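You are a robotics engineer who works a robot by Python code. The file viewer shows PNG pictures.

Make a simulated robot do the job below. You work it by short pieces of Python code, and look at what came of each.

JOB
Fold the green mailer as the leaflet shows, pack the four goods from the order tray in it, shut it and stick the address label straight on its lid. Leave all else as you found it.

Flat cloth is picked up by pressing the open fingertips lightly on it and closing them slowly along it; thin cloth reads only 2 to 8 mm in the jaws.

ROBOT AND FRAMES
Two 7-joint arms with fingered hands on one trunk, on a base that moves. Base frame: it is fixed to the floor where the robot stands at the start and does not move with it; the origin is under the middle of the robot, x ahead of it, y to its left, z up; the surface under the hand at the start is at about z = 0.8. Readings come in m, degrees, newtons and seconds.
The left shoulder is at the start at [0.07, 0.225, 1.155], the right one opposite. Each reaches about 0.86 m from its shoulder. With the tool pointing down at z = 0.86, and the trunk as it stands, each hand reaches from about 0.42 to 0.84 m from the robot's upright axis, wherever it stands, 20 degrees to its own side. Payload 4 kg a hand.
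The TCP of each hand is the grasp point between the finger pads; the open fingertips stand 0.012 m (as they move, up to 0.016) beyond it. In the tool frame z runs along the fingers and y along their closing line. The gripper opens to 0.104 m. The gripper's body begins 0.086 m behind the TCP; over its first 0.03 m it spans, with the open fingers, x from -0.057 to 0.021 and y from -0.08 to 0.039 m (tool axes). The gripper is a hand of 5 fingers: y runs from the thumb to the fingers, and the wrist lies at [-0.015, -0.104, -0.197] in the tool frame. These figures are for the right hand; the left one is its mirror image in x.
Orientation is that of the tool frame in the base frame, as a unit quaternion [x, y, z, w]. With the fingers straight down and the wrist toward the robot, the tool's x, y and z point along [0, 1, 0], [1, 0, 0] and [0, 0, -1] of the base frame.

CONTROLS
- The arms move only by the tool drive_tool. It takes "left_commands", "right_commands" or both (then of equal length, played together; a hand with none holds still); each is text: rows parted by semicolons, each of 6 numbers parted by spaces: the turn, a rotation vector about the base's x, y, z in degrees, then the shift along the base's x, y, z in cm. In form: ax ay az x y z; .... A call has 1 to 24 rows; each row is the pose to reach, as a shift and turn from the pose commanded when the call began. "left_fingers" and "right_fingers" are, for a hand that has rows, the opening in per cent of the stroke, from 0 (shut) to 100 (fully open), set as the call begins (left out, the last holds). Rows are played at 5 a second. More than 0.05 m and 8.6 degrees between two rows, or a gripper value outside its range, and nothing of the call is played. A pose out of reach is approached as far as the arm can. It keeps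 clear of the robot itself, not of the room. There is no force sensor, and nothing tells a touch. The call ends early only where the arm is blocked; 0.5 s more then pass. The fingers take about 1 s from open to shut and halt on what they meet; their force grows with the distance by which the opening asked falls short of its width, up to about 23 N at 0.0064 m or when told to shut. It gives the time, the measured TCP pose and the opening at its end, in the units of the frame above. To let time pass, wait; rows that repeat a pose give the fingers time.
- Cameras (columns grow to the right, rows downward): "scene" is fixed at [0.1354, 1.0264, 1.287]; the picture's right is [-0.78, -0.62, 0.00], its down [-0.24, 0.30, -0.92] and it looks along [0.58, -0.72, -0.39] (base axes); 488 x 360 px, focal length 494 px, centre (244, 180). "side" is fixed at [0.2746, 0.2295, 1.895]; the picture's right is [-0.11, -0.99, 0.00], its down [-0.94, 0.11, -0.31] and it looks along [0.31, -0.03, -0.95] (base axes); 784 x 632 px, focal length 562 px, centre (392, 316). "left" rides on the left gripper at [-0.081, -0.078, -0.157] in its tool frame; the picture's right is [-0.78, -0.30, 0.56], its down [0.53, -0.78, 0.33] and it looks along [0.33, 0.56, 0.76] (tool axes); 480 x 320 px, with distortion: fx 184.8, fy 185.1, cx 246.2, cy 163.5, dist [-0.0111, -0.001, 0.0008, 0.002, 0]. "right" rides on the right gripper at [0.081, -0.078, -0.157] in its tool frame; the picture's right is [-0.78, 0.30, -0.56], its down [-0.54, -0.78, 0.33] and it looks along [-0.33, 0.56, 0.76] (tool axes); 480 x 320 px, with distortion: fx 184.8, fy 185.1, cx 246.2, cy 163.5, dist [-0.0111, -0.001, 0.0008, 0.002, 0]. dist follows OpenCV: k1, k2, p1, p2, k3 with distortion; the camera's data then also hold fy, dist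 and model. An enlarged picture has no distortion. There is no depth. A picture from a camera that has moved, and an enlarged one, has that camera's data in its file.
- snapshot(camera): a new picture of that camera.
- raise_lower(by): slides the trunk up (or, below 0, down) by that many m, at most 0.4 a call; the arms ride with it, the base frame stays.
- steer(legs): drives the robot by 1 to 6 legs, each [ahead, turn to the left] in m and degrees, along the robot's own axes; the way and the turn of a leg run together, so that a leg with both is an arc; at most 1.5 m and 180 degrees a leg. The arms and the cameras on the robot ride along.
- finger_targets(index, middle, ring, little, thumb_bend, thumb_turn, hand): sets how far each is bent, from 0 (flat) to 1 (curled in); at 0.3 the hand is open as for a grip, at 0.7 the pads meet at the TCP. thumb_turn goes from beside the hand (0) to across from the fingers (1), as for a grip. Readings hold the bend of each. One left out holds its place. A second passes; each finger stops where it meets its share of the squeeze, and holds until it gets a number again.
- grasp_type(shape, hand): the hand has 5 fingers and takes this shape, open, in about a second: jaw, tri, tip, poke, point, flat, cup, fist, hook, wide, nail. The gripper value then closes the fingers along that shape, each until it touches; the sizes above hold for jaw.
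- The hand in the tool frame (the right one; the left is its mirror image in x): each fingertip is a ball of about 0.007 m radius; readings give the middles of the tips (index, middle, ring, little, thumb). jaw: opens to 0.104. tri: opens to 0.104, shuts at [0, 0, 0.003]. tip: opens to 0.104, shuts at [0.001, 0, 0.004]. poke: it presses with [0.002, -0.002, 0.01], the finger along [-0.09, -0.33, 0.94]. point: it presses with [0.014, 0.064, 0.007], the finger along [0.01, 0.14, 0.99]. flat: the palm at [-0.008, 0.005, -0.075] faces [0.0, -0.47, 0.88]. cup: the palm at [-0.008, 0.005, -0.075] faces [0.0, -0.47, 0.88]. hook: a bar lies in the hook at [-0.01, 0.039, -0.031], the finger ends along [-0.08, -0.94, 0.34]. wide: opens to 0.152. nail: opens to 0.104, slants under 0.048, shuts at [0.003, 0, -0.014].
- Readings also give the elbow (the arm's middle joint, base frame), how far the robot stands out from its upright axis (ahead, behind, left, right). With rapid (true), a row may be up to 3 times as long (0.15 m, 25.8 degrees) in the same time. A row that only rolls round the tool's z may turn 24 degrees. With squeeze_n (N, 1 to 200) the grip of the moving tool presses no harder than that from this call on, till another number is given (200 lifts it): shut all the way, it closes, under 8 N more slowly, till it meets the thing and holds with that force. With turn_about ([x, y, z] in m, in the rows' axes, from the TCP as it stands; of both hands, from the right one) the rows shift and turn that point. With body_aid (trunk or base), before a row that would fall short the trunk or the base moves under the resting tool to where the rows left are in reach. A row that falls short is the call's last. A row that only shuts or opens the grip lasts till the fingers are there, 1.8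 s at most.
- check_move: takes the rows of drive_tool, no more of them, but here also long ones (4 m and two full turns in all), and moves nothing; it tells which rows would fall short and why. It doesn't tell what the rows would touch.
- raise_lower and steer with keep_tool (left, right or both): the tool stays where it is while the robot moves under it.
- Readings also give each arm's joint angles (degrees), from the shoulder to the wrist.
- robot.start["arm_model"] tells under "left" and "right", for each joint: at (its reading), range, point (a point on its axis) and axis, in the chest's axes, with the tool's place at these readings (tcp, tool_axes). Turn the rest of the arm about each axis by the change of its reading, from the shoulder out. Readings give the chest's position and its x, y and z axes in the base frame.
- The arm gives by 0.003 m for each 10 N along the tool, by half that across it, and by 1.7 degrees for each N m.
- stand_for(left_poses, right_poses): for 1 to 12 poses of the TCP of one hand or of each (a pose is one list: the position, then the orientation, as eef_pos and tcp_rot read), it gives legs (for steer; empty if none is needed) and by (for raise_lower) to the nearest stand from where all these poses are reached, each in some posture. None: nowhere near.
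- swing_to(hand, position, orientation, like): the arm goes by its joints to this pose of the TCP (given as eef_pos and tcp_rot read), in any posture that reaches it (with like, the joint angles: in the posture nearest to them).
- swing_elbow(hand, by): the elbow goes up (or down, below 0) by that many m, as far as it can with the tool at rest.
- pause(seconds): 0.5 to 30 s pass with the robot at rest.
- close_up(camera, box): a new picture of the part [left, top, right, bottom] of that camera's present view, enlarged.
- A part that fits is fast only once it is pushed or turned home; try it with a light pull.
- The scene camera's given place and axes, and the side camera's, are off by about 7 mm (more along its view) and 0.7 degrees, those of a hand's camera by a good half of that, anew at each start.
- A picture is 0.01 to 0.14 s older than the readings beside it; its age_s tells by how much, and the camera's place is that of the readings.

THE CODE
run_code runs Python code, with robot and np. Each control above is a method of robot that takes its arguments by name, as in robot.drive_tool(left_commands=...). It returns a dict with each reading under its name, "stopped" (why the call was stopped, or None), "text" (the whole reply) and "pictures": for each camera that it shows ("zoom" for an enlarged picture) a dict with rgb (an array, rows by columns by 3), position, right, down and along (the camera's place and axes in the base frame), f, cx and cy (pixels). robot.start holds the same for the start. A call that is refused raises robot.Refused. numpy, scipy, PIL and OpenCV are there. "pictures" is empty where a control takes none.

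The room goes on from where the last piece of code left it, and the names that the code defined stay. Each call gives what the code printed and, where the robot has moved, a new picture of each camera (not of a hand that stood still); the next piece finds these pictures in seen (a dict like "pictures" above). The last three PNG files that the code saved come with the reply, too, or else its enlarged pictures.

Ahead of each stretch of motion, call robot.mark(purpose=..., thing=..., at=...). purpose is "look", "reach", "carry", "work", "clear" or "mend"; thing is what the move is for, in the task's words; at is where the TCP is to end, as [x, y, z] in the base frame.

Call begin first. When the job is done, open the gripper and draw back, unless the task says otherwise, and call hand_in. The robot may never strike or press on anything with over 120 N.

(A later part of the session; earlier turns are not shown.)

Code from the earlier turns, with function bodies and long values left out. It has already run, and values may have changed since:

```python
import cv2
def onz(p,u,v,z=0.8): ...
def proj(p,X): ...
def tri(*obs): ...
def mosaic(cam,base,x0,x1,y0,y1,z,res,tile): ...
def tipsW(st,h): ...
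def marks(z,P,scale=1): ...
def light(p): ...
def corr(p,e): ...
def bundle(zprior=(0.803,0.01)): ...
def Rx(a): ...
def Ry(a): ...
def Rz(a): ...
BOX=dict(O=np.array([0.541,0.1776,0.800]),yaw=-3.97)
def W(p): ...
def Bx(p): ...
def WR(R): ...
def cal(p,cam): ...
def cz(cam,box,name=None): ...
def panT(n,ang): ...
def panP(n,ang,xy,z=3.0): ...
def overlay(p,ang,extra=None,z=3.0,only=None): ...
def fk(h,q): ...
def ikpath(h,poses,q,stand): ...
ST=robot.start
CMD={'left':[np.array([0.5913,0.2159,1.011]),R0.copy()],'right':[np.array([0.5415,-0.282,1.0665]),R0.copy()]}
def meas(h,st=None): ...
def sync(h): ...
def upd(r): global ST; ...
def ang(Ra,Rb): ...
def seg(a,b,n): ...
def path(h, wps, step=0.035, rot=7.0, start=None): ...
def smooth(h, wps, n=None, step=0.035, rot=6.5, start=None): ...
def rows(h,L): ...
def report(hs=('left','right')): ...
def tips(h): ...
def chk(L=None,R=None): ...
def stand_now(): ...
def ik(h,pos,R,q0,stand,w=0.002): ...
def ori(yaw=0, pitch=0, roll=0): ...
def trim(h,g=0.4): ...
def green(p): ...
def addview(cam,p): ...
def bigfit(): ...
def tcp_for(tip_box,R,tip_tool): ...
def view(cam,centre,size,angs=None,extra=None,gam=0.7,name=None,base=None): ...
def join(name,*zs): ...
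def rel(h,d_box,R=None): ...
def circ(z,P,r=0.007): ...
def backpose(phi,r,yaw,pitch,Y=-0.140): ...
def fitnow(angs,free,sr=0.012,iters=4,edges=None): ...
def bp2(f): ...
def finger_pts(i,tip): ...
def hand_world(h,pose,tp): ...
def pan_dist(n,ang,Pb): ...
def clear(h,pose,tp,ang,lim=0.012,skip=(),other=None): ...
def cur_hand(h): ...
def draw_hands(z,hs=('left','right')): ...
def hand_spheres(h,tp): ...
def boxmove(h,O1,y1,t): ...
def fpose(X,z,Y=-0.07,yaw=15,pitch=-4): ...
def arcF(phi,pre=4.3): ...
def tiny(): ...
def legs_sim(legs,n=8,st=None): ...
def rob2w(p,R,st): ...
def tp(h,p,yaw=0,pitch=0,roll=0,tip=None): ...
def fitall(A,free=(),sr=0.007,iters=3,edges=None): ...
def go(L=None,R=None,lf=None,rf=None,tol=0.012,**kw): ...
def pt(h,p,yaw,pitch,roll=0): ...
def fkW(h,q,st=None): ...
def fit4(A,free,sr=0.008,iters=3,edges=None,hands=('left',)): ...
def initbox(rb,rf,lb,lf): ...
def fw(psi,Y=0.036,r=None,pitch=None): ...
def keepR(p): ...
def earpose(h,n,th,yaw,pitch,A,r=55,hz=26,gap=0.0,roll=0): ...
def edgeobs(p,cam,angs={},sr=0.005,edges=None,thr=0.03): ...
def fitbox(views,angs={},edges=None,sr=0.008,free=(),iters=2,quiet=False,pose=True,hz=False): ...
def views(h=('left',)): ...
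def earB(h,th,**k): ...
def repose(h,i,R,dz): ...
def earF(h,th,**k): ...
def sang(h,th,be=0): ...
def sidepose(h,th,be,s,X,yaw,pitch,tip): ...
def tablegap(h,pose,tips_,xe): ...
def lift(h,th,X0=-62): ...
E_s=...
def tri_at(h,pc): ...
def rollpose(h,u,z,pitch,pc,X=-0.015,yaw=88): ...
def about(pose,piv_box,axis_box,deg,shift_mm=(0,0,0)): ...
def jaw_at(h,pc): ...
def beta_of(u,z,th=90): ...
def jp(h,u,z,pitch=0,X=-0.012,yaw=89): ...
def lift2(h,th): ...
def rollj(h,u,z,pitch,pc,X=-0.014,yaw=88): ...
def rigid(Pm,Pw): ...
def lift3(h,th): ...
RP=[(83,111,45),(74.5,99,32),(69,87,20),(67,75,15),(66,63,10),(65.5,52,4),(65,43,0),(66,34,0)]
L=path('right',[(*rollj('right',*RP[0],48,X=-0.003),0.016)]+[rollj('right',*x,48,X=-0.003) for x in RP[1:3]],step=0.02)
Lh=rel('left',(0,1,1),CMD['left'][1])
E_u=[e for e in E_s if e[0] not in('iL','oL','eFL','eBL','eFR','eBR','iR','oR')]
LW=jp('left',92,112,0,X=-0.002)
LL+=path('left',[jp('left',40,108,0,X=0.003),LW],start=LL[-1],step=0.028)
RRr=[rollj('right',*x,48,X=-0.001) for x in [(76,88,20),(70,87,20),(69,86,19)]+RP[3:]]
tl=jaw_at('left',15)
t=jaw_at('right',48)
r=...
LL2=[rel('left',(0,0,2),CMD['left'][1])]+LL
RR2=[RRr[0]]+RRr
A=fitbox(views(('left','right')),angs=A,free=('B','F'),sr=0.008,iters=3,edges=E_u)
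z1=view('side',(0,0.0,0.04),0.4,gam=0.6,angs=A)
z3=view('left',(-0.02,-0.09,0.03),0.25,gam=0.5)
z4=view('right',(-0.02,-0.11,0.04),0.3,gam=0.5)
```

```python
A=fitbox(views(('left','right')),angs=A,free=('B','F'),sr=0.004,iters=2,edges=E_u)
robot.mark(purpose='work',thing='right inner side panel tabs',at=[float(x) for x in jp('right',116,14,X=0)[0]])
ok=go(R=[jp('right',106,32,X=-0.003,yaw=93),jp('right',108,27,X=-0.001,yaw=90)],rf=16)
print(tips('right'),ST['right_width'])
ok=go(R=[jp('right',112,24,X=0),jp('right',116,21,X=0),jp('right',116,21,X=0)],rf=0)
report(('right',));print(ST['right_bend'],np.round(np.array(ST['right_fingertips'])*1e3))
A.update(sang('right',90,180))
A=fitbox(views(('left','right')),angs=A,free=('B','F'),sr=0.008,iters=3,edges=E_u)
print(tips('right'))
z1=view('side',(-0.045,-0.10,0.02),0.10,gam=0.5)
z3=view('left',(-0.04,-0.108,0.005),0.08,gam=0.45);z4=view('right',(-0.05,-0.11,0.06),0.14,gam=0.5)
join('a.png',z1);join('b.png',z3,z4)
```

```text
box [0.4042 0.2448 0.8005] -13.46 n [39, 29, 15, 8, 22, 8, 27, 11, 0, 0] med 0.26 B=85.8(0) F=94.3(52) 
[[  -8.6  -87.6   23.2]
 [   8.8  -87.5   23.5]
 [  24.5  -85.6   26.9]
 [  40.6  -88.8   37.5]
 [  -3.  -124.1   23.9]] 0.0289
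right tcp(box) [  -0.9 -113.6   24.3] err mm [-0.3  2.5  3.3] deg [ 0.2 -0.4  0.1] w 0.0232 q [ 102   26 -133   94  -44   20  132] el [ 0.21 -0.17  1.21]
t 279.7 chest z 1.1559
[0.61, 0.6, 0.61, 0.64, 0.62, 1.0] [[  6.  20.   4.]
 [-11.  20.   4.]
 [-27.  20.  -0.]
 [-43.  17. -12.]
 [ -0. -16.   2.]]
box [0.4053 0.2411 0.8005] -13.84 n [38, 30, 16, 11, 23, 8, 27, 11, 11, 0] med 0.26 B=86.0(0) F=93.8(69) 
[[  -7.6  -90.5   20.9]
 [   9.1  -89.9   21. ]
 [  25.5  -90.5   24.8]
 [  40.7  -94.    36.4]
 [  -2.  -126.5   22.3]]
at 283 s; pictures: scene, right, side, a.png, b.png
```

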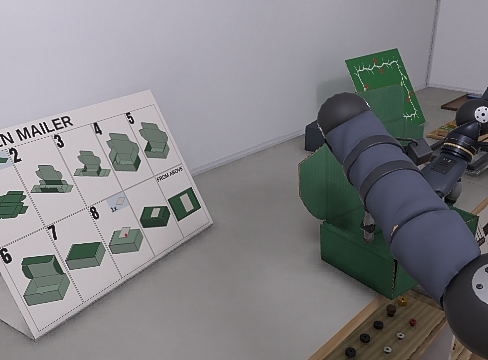

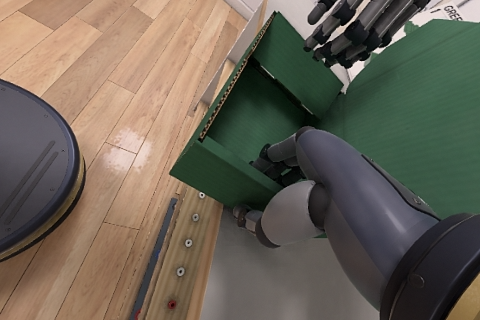

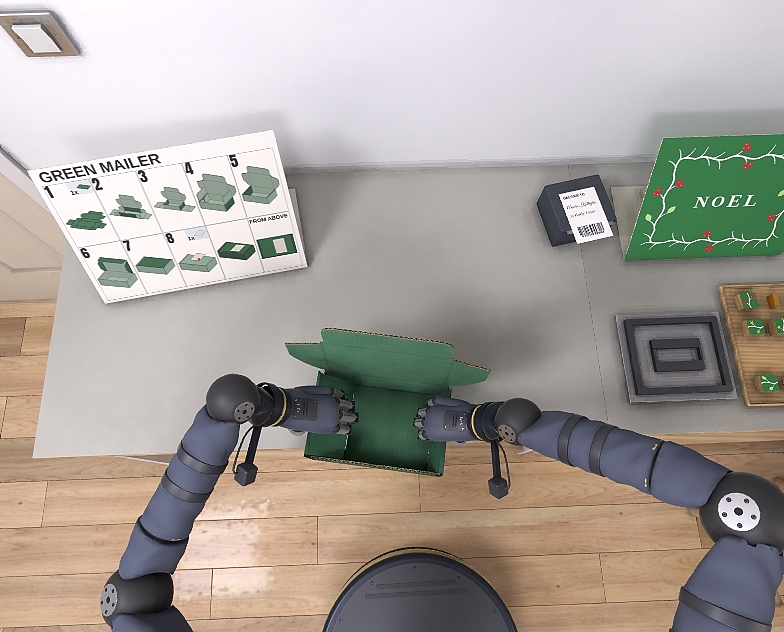

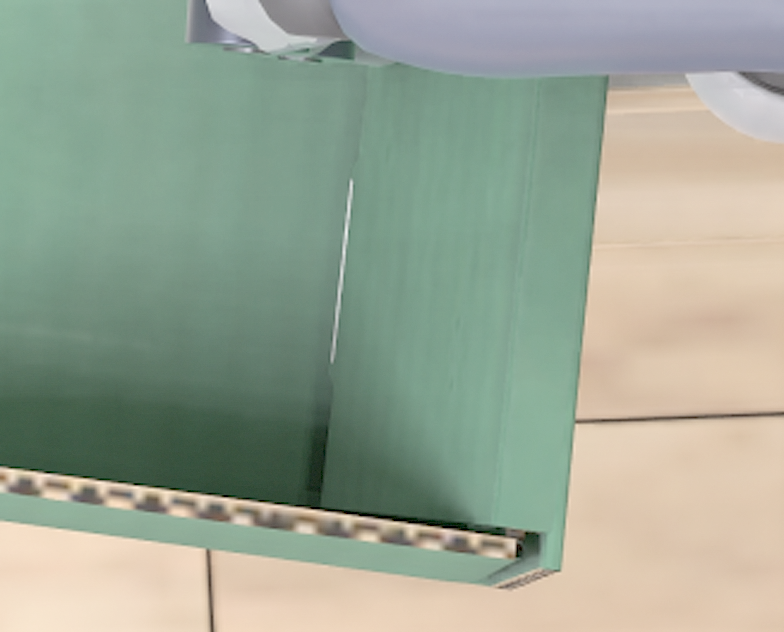

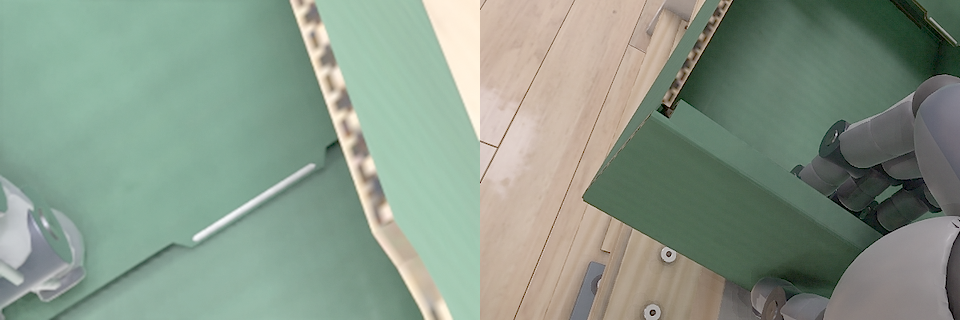

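```python
ok=go(R=[rel('right',(0,0,-6.5),CMD['right'][1])],rf=1)
print(tips('right')[[0,1,4]],ST['right_width'])
upd(robot.finger_targets(index=0.8,middle=0.8,ring=0.8,little=0.8,thumb_bend=0.8,hand='right'))
report(('right',));print(ST['right_bend'],np.round(np.array(ST['right_fingertips'])*1e3))
A=fitbox(views(('left','right')),angs=A,free=('B','F'),sr=0.008,iters=3,edges=E_u)
print(tips('right'))
z1=view('side',(-0.045,-0.10,0.02),0.10,gam=0.5)
z3=view('left',(-0.04,-0.108,0.005),0.08,gam=0.45);z4=view('right',(-0.05,-0.11,0.06),0.14,gam=0.5)
join('a.png',z1);join('b.png',z3,z4)
```

```text
[[  -6.1  -97.7   20.1]
 [   8.7  -97.5   20. ]
 [  -2.  -123.1   21.4]] 0.0177
right tcp(box) [  -0.9 -111.6   21.6] err mm [0.5 0.9 7.1] deg [-0.  -0.2 -0. ] w 0.0108 q [ 102   26 -133   93  -44   20  132] el [ 0.21 -0.17  1.21]
t 285.9 chest z 1.1558
[0.7, 0.71, 0.72, 0.74, 0.7, 1.0] [[  7.  11.   2.]
 [-11.   8.   1.]
 [-27.   5.  -5.]
 [-38.   1. -17.]
 [  4. -15.   4.]]
box [0.4063 0.2401 0.8005] -15.41 n [2, 3, 0, 4, 3, 3, 4, 0, 0, 0] med 0.83 B=86.5(0) F=98.5(10) 
[[  -6.3  -99.9   19.3]
 [  11.9 -102.3   20.8]
 [  27.8 -105.2   26.5]
 [  39.2 -109.6   38.8]
 [  -2.4 -125.7   17.6]]
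at 289 s; pictures: scene, right, side, a.png, b.png
```

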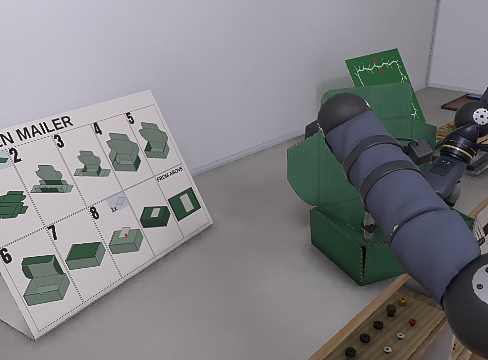

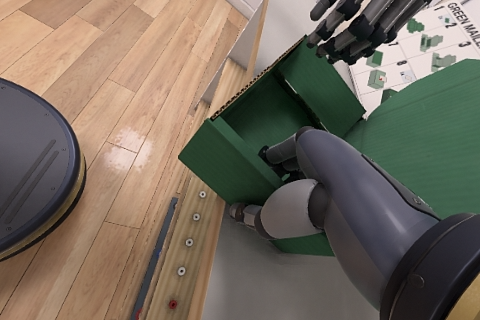

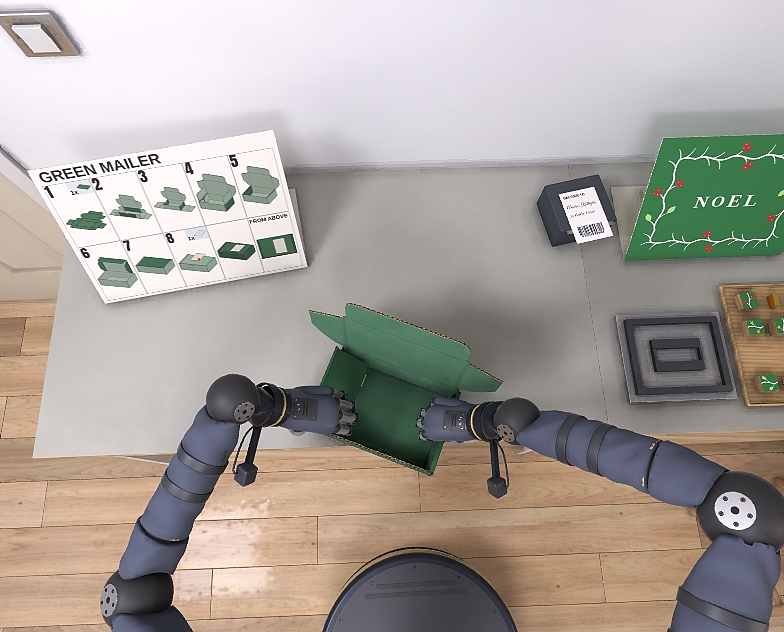

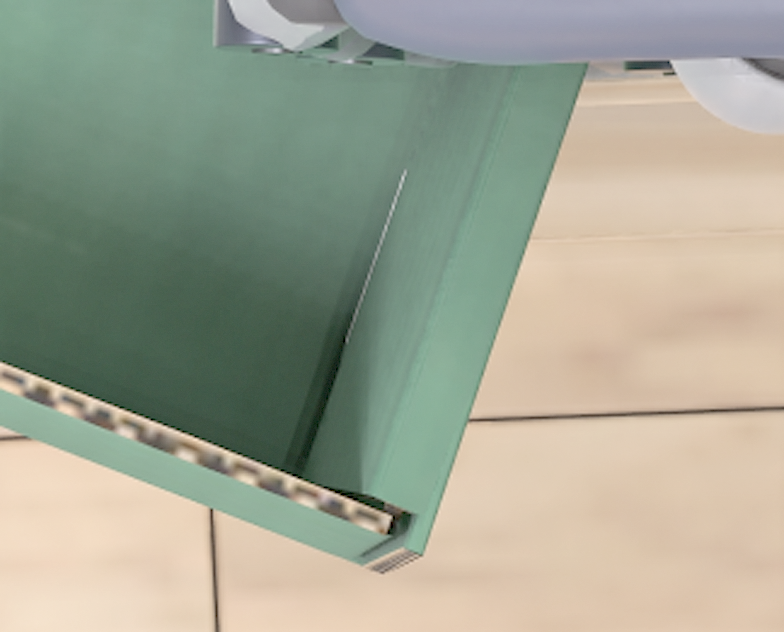

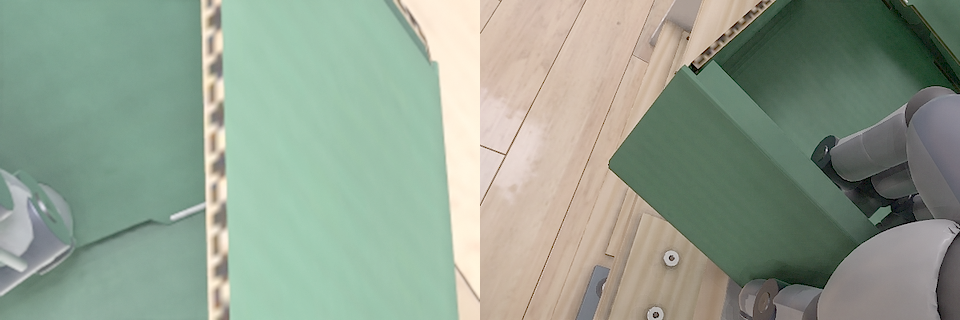

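```python
zz=cz('side',[280,290,530,492]);im=np.asarray(zz['rgb']).astype(np.uint8)
def guess(pts):
    # pts: list of (model point box m (3), pixel in pic zz)
    Pm=np.array([p[0][:2] for p in pts]);Pw=np.array([onz(zz,*p[1],0.8005+p[0][2])[:2] for p in pts])
    y,t,e=rigid(Pm,Pw);BOX['yaw']=y;BOX['O']=np.r_[t,0.8005];print('guess',y,t,e)
sc=im.shape[1]/250
px=lambda u,v:((u-280)*sc,(v-290)*sc)
guess([(panP('wL',A,[(270.6,171)])[0],px(310,310)),(panP('wR',A,[(270.6,-171)])[0],px(502,383)),(np.array([-0.0778,-0.1203,0.077]),px(433,475))])
A=fitbox(views(('left','right')),angs=A,free=('B','F'),sr=0.008,iters=3,edges=E_u)
print(tips('right'));print(tips('left'))
z1=view('side',(0,0.0,0.04),0.45,gam=0.6,angs=A)
z2=view('side',(-0.045,-0.10,0.02),0.10,gam=0.5,extra=W(np.array([(-0.052,-u,0.005) for u in (0.100,0.105,0.109)])))
z3=view('scene',(0,0.0,0.05),0.4,gam=0.6,angs=A)
join('a.png',z1,z2);join('b.png',z3)
```

```text
guess -27.754968099704147 [0.4316 0.2305] 0.002166661086038746
box [0.4299 0.2319 0.8005] -27.82 n [33, 35, 15, 16, 35, 4, 24, 10, 0, 0] med 0.18 B=85.6(0) F=93.9(47) 
[[  -9.3 -102.7   19.3]
 [   9.  -101.    20.8]
 [  25.1 -100.5   26.5]
 [  37.2 -102.4   38.8]
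 [   0.1 -127.    17.6]]
[[-66.3  46.9  99.9]
 [-50.4  54.2  99.7]
 [-35.1  59.2 103.8]
 [-21.   63.4 115.5]
 [-88.  117.6 100.2]]
at 294 s; pictures: a.png, b.png
```

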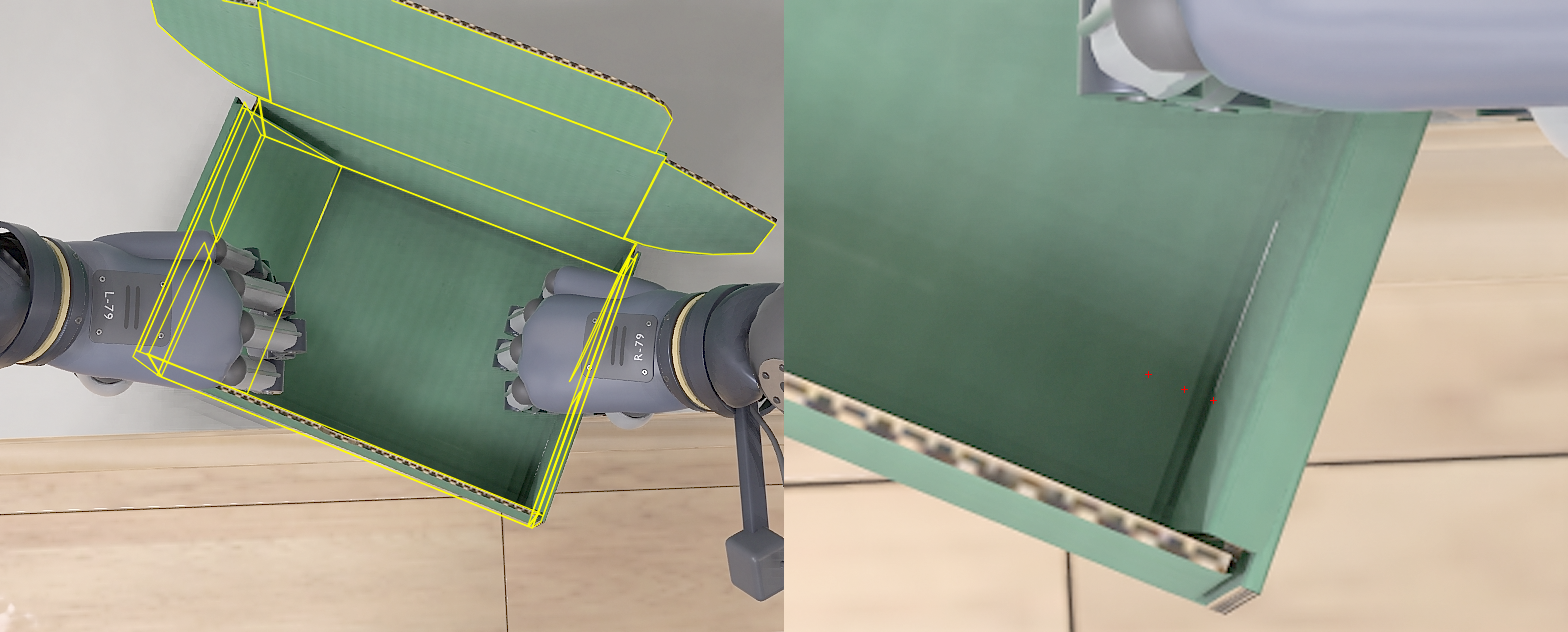

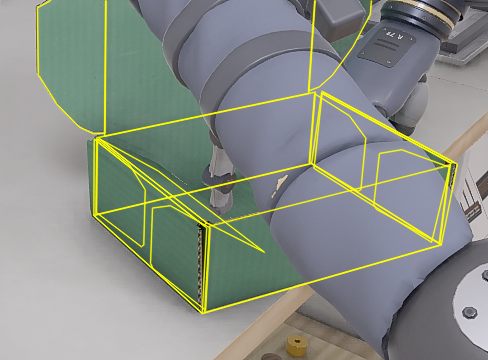

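```python
def boxmove(pose,O1,y1,f=1.0):
    O0,y0=BOX['O'],BOX['yaw'];dR=Rz((y1-y0)*f);O=O0+(np.array(O1)-O0)*f
    return (O+dR@(pose[0]-O0),dR@pose[1])
O1=np.array([0.460,0.214,0.8005]);y1=-5.0
m=meas('right');base=(CMD['right'][0]+[0,0,0.006],CMD['right'][1])
fs=[0.0,0.1,0.28,0.5,0.72,0.9,1.0]
RRm=[boxmove(base,O1,y1,f) for f in fs]
old=(BOX['O'].copy(),BOX['yaw']);BOX['O'],BOX['yaw']=O1.copy(),y1
LW=jp('left',100,100,0,X=-0.010)
BOX['O'],BOX['yaw']=old
LLm=[tuple(CMD['left'])]*2+seg(CMD['left'],LW,5)
tl=np.array(ST['left_fingertips'])
for f,a in zip(fs,LLm):
    BOX['O']=old[0]+(O1-old[0])*f;BOX['yaw']=old[1]+(y1-old[1])*f
    print(f,clear('left',a,tl,A,lim=0.025))
BOX['O'],BOX['yaw']=old
print(clear('right',m,ST['right_fingertips'],A,lim=0.02,skip=('iR','oR','sR','floor','eFR','eBR')))
for o in ikpath('right',RRm[::2],ST['right_joint angles'],stand_now()): print(o)
r=robot.check_move(left_commands=rows('left',LLm),right_commands=rows('right',RRm));print(r['text'][:200])
tiny()
```

```text
0.0 sL/t4:16 iL/t4:16 oL/t4:18 F/t0:19 F/t4:20 eFL/t4:23
0.1 sL/t4:15 iL/t4:16 oL/t4:17 F/t0:19 F/t4:21 eFL/t4:23
0.28 sL/t4:12 iL/t4:14 oL/t4:15 F/t4:20 eFL/t4:21 F/t0:22
0.5 sL/t4:14 oL/t4:16 iL/t4:17 eFL/t4:25
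0.72 sL/t4:16 oL/t4:18 iL/t4:19
0.9 sL/t4:17 oL/t4:18 iL/t4:20
1.0 sL/t4:15 oL/t4:16 iL/t4:18

(array([  84.,   34., -106.,   93.,  -78.,   37.,  150.]), np.float64(0.0001), array([ 0.19, -0.21,  1.12]), 22)
(array([ 74.,  33., -90.,  85., -78.,  50., 137.]), np.float64(0.0), array([ 0.18, -0.2 ,  1.08]), 35)
(array([ 73.,  28., -85.,  70., -71.,  62., 117.]), np.float64(0.0), array([ 0.2 , -0.17,  1.07]), 51)
(array([ 74.,  23., -85.,  58., -66.,  68., 105.]), np.float64(0.0), array([ 0.21, -0.15,  1.07]), 46)
every row is in reach
left fingertips at the last pose, as now bent (base frame): [[0.449, 0.278, 0.898], [0.466, 0.277, 0.898], [0.482, 0.275, 0.902], [0.497, 0.272, 0.914], [0.46, 0.35, 0.899]]
righ
at 296 s; pictures: scene, side
```

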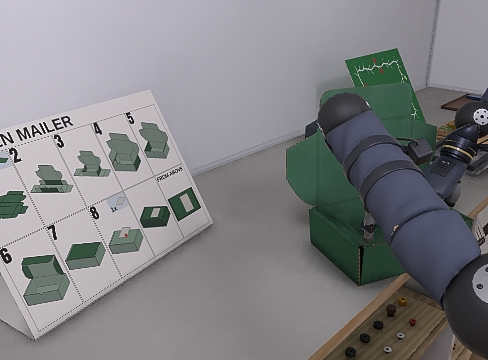

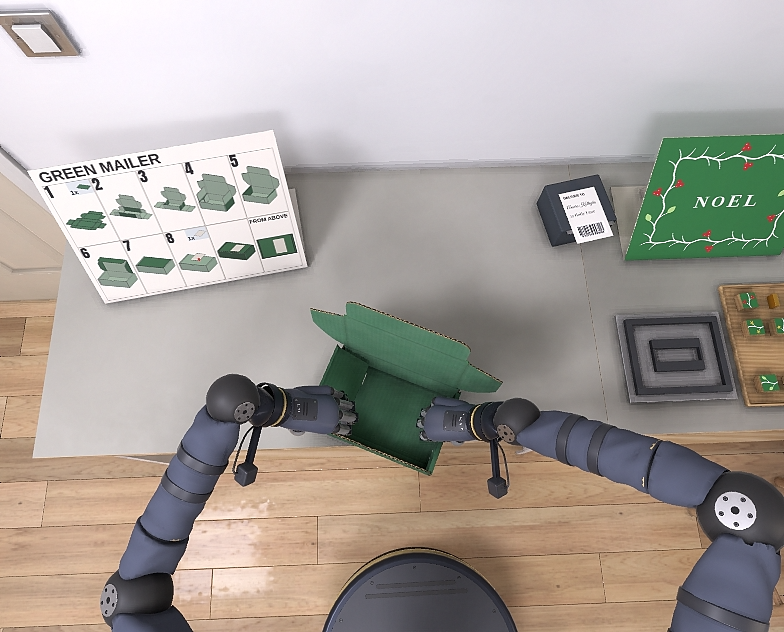

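```python
robot.mark(purpose='carry',thing='green mailer',at=[float(x) for x in RRm[-1][0]])
ok=go(L=LLm,R=RRm,lf=51)
BOX['O'],BOX['yaw']=O1.copy(),y1
report();print(ST['right_bend'],np.round(np.array(ST['right_fingertips'])*1e3))
A=fitbox(views(('left','right')),angs=A,free=('B','F'),sr=0.012,iters=4,edges=E_u)
print(tips('right'));print(tips('left'))
z1=view('side',(0,0.0,0.04),0.45,gam=0.6,angs=A)
z2=view('side',(-0.045,-0.10,0.02),0.10,gam=0.5,extra=W(np.array([(-0.052,-u,0.005) for u in (0.100,0.105,0.109)])))
z3=view('left',(-0.04,-0.108,0.005),0.08,gam=0.45);z4=view('left',(0.04,-0.108,0.005),0.08,gam=0.45)
join('a.png',z1,z2);join('b.png',z3,z4)
```

```text
left tcp(box) [-10.   99.6 101. ] err mm [-0.1 -0.4  1. ] deg [ 0.   0.5 -0.1] w 0.0523 q [ 61  29 -47  73  88 -88 -58] el [0.22 0.56 1.02]
right tcp(box) [  -1.2 -113.4   20.4] err mm [-1.3 -0.4 -0.1] deg [-0.4  0.1 -0.2] w 0.0064 q [  88   21 -115   60  -38   57   96] el [ 0.23 -0.14  1.13]
t 297.9 chest z 1.1548
[0.71, 0.73, 0.72, 0.77, 0.7, 1.0] [[  8.   8.   1.]
 [-10.   4.  -2.]
 [-27.   5.  -5.]
 [-35.  -6. -22.]
 [  4. -12.   5.]]
box [0.4694 0.205  0.8005] -10.88 n [25, 33, 12, 11, 12, 1, 25, 11, 10, 0] med 0.43 B=85.9(0) F=91.7(65) 
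[[ -10.5 -101.1   19.4]
 [   7.2  -98.6   22.7]
 [  23.3  -92.    25.1]
 [  34.9  -99.7   41.8]
 [  -0.6 -118.2   15.3]]
[[-32.3  71.3  97.5]
 [-15.6  73.5  96.9]
 [  0.4  74.3 101.2]
 [ 15.   74.2 113.4]
 [-35.1 139.   98. ]]
at 298 s; pictures: scene, right, left, side, a.png, b.png
```

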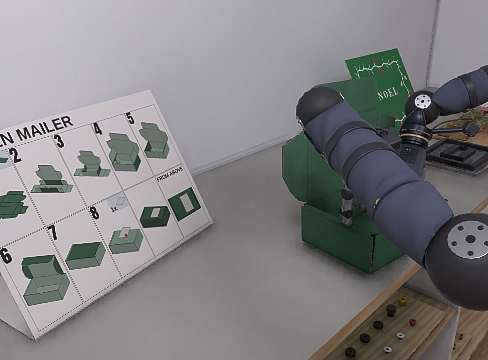

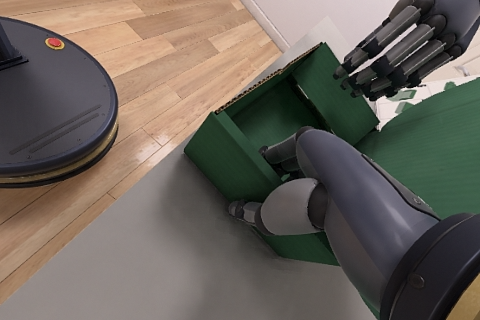

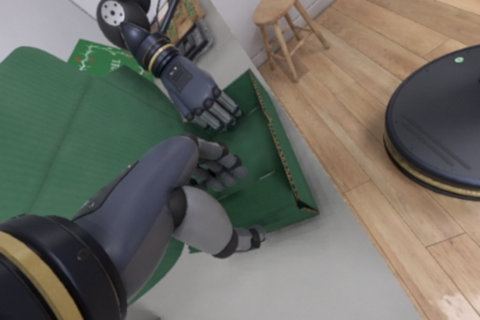

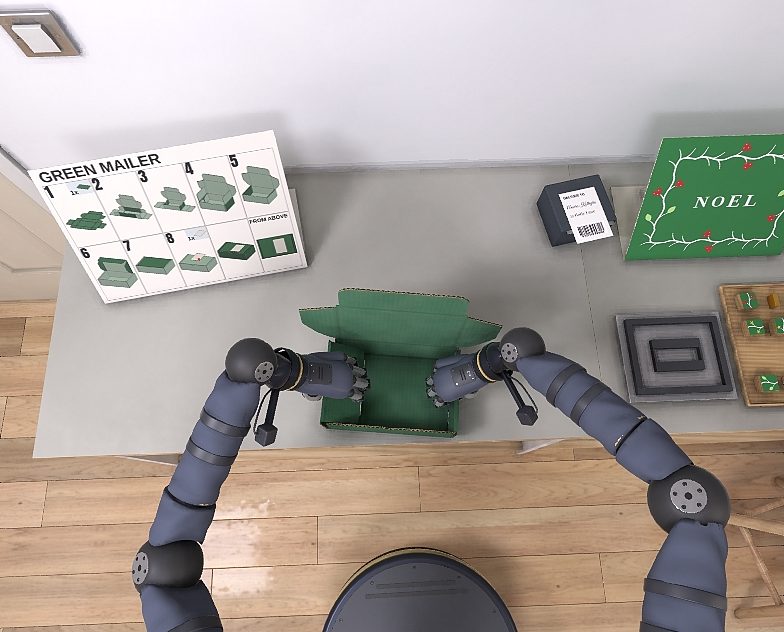

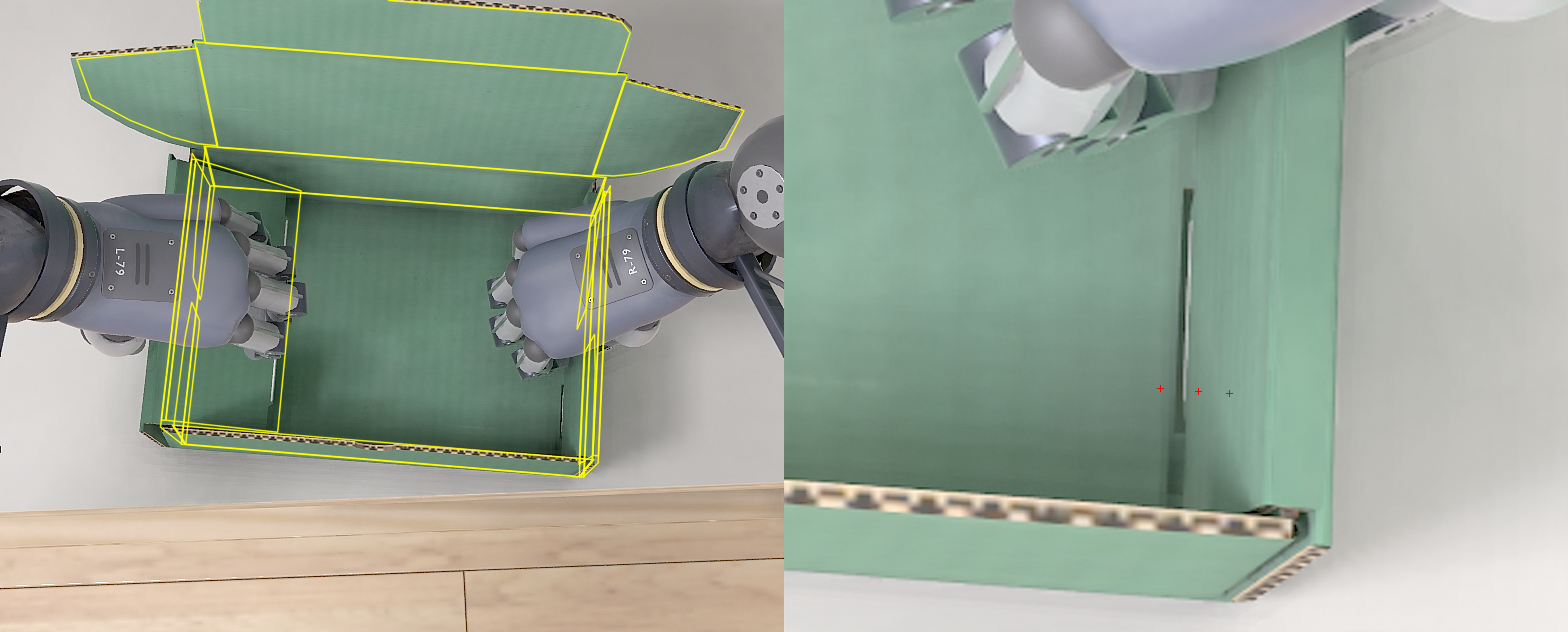

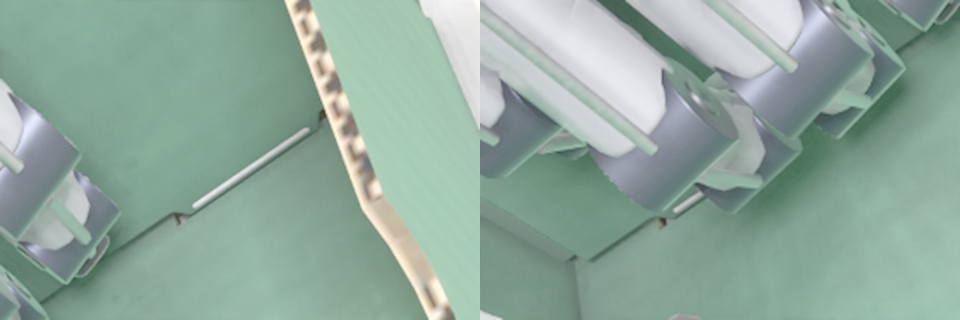

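```python
c1=onz(z2,1237-784,600,0.8015);a_=onz(z2,1345-784,60,0.878);b_=onz(z2,1331-784,540,0.878)
yw=np.degrees(np.arctan2(*(a_-b_)[[1,0]]));print('yaw',yw)
BOX['yaw']=yw;BOX['O']=np.r_[(c1-Rz(yw)@np.array([-0.0778,-0.1195,0]))[:2],0.8005];print(BOX)
print('right top corner',(Bx(onz(z2,1331-784,547,0.878))*1e3).round(1))
z5=view('scene',(0,0.12,0.04),0.25,gam=0.6,angs=A)
z1=view('side',(0,0.0,0.04),0.45,gam=0.6,angs=A)
z4=view('right',(-0.03,0.1,0.04),0.25,gam=0.5,angs=A)
join('a.png',z1);join('b.png',z5,z4)
print(tips('right'));print(tips('left'))
```

```text
yaw -10.014610382806808
{'O': array([0.469 , 0.2141, 0.8005]), 'yaw': np.float64(-10.014610382806808)}
right top corner [ -78.8 -123.3   77.5]
[[ -10.1 -109.8   19.4]
 [   7.6 -107.6   22.7]
 [  23.8 -101.3   25.1]
 [  35.3 -109.1   41.8]
 [  -0.4 -127.1   15.3]]
[[-29.3  62.8  97.5]
 [-12.5  64.8  96.9]
 [  3.4  65.4 101.2]
 [ 18.   65.  113.4]
 [-31.1 130.6  98. ]]
at 298 s; pictures: a.png, b.png
```

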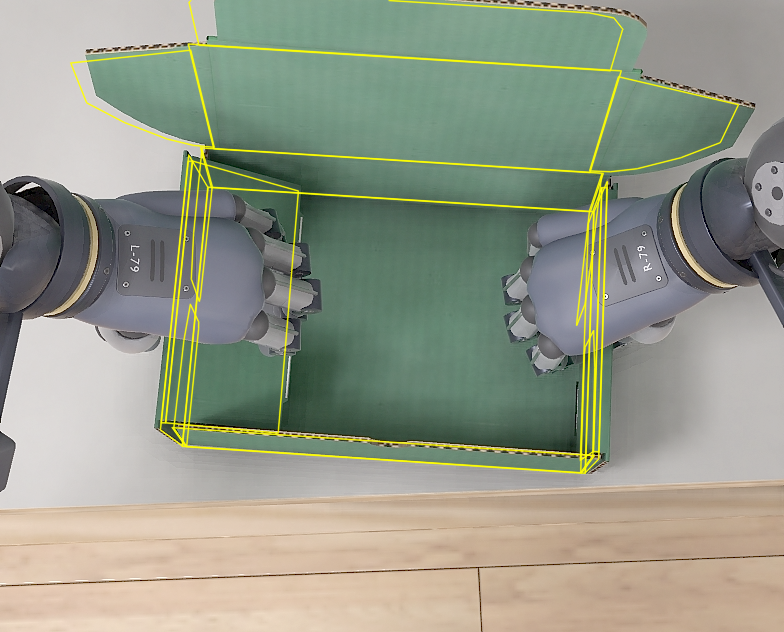

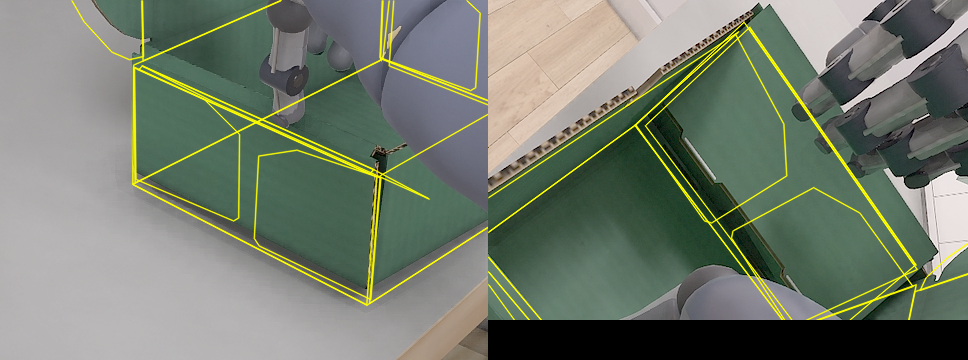

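```python
robot.mark(purpose='work',thing='left inner side panel tabs',at=[float(x) for x in jp('left',116,17,X=-0.008)[0]])
J=lambda u,z:jp('left',u,z,0,X=-0.008)
ok=go(L=[J(101,88),J(99,74),J(98,60),J(97,49),J(98,38)])
print(tips('left')[[0,1,4]],ST['left_width'])
ok=go(L=[J(103,31),J(108,26)],lf=24)
print(tips('left')[[0,1,4]],ST['left_width'])
ok=go(L=[J(112,22),J(116,18),J(116,18)],lf=0)
report();print(ST['left_bend'],np.round(np.array(ST['left_fingertips'])*1e3));print(ST['right_bend'],np.round(np.array(ST['right_fingertips'])*1e3))
A.update(sang('left',90,180))
A=fitbox(views(('left','right')),angs=A,free=('B','F'),sr=0.008,iters=3,edges=E_u)
print(tips('right'));print(tips('left'))
def tabs(name_a='a.png',name_b='b.png'):
    za=view('side',(-0.045,0.10,0.02),0.10,gam=0.5);zb=view('side',(-0.045,-0.10,0.02),0.10,gam=0.5)
    zc=view('right',(-0.04,0.108,0.005),0.075,gam=0.45);zd=view('left',(-0.04,-0.108,0.005),0.075,gam=0.45)
    join(name_a,za,zb);join(name_b,cv2.resize(zc['im'],None,fx=1.5,fy=1.5),cv2.resize(zd['im'],None,fx=1.5,fy=1.5));return za,zb,zc,zd
TB=tabs()
```

```text
[[-11.6  63.4  34.5]
 [  5.3  64.   34.1]
 [ -7.6 131.1  35.1]] 0.0528
[[-14.5  85.3  24.6]
 [  3.   84.8  25.3]
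 [ -8.6 129.   26.3]] 0.0345
left tcp(box) [ -9.5 114.8  19.8] err mm [-1.7 -0.9  1.8] deg [-0.1  0.2  0.2] w 0.0171 q [ 59  25 -50  56  89 -85 -76] el [0.22 0.54 1.01]
right tcp(box) [   0.  -114.7   20.3] err mm [-1.1 -0.4 -0.2] deg [-0.5  0.1 -0.1] w 0.0066 q [  88   21 -115   60  -38   57   96] el [ 0.23 -0.14  1.13]
t 301.3 chest z 1.1551
[0.68, 0.66, 0.61, 0.67, 0.65, 1.0] [[ -7.  12.   3.]
 [ 11.  14.   3.]
 [ 27.  20.  -1.]
 [ 42.  13. -12.]
 [ -1.  -8.  -0.]]
[0.71, 0.73, 0.72, 0.77, 0.7, 1.0] [[  8.   8.   1.]
 [-10.   3.  -4.]
 [-27.   5.  -5.]
 [-35.  -7. -20.]
 [  4. -13.   5.]]
box [0.4682 0.2122 0.8005] -10.25 n [36, 32, 13, 11, 32, 5, 20, 0, 11, 0] med 0.18 B=85.7(0) F=93.6(59) 
[[  -8.9 -107.9   19.3]
 [   9.8 -106.2   23.9]
 [  24.9  -99.1   25. ]
 [  36.3 -107.7   40.8]
 [   1.6 -126.2   15.2]]
[[-15.8 104.7  16.5]
 [  1.7 103.3  16.7]
 [ 17.7  97.8  21. ]
 [ 33.4 104.7  31.7]
 [-11.  124.9  20. ]]
at 301 s; pictures: scene, left, side, a.png, b.png
```

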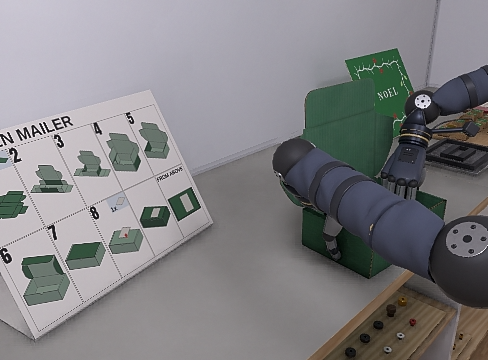

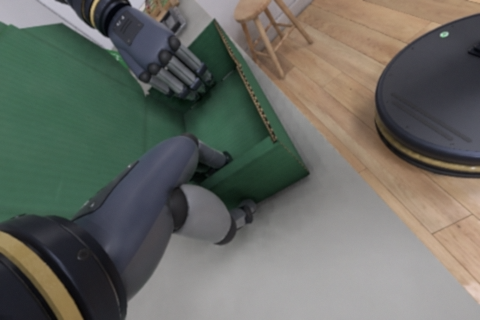

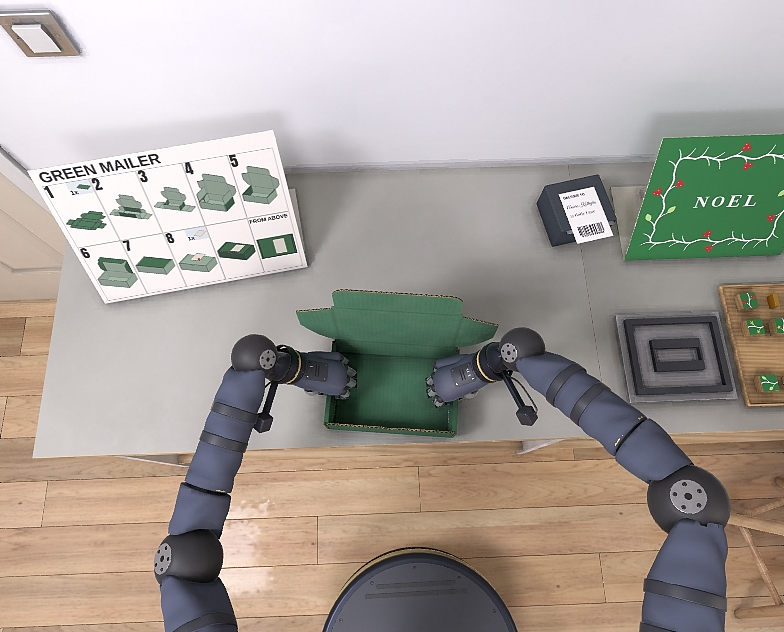

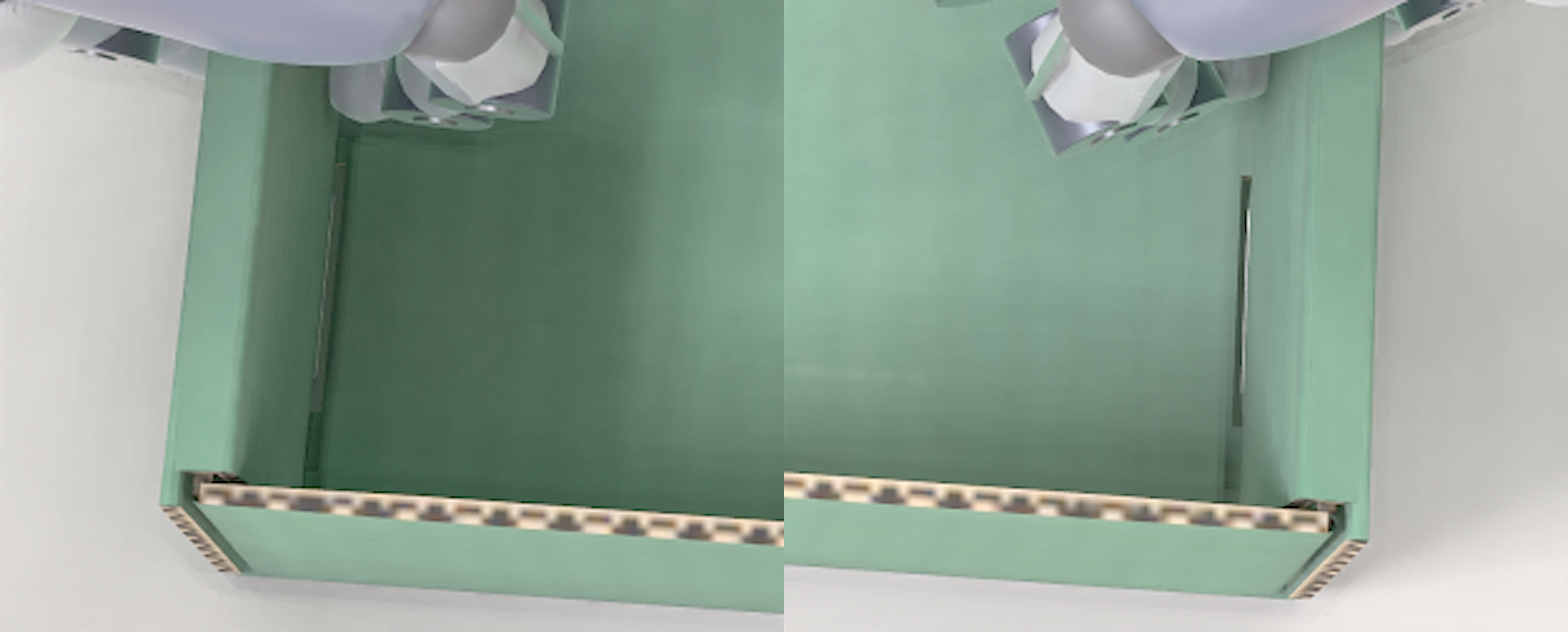

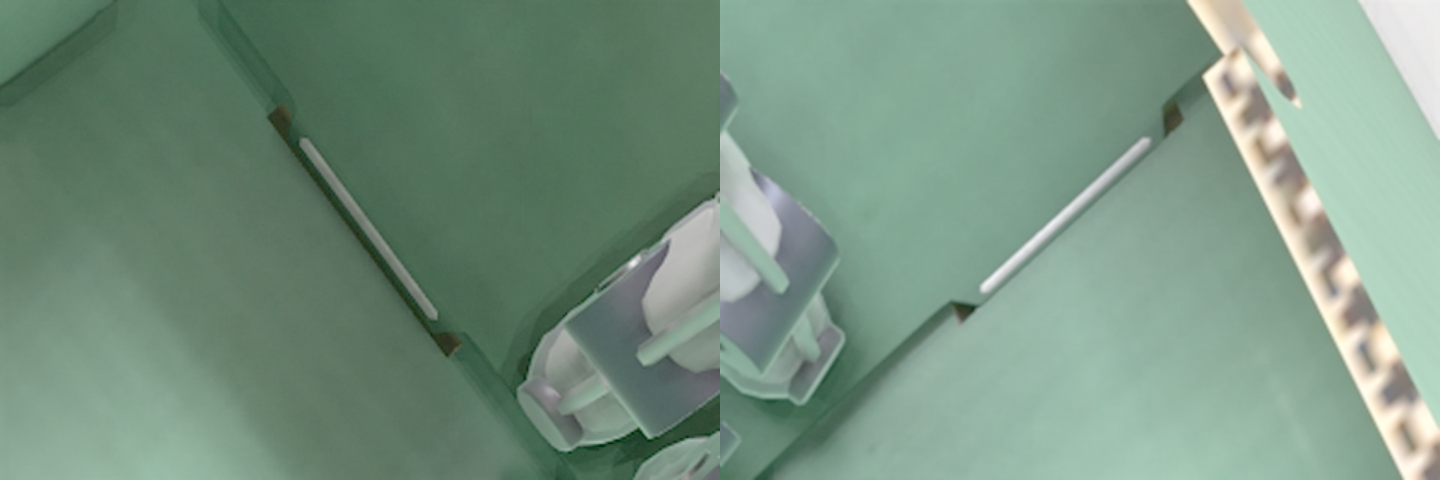

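```python
robot.mark(purpose='work',thing='side panel tabs into the slots',at=[float(x) for x in CMD['left'][0]-[0,0,0.009]])
ok=go(L=[rel('left',(0,0,d),CMD['left'][1]) for d in (-4,-8,-9,-9)],R=[rel('right',(0,0,d),CMD['right'][1]) for d in (-4,-8,-10,-10)],tol=0.02)
report();print(tips('right'));print(tips('left'))
A=fitbox(views(('left','right')),angs=A,free=('B','F'),sr=0.004,iters=2,edges=E_u)
TB=tabs()
```

```text
left tcp(box) [ -8.9 116.1  19.2] err mm [-1.2 -1.7 10.2] deg [-0.4 -0.4 -0. ] w 0.0131 q [ 59  25 -49  56  88 -84 -77] el [0.22 0.54 1.01]
right tcp(box) [  -0.1 -111.7   17.8] err mm [-2.   0.8  7.3] deg [-0.3 -0.3 -0.2] w 0.0068 q [  88   21 -115   59  -38   56   96] el [ 0.23 -0.14  1.13]
t 302.5 chest z 1.1547
[[  -8.7 -106.4   17.5]
 [   7.9 -106.4   21.4]
 [  23.9  -98.1   22.7]
 [  35.1 -106.    39.5]
 [   0.5 -125.1   12.7]]
[[-14.7 104.4  16.4]
 [  1.8 104.   16.9]
 [ 18.8 102.2  20.1]
 [ 32.9 104.3  31.3]
 [-10.3 123.3  19.2]]
box [0.4682 0.2122 0.8005] -10.27 n [36, 32, 13, 11, 32, 6, 19, 0, 11, 0] med 0.13 B=85.7(0) F=93.6(58)
at 303 s; pictures: scene, left, side, a.png, b.png
```

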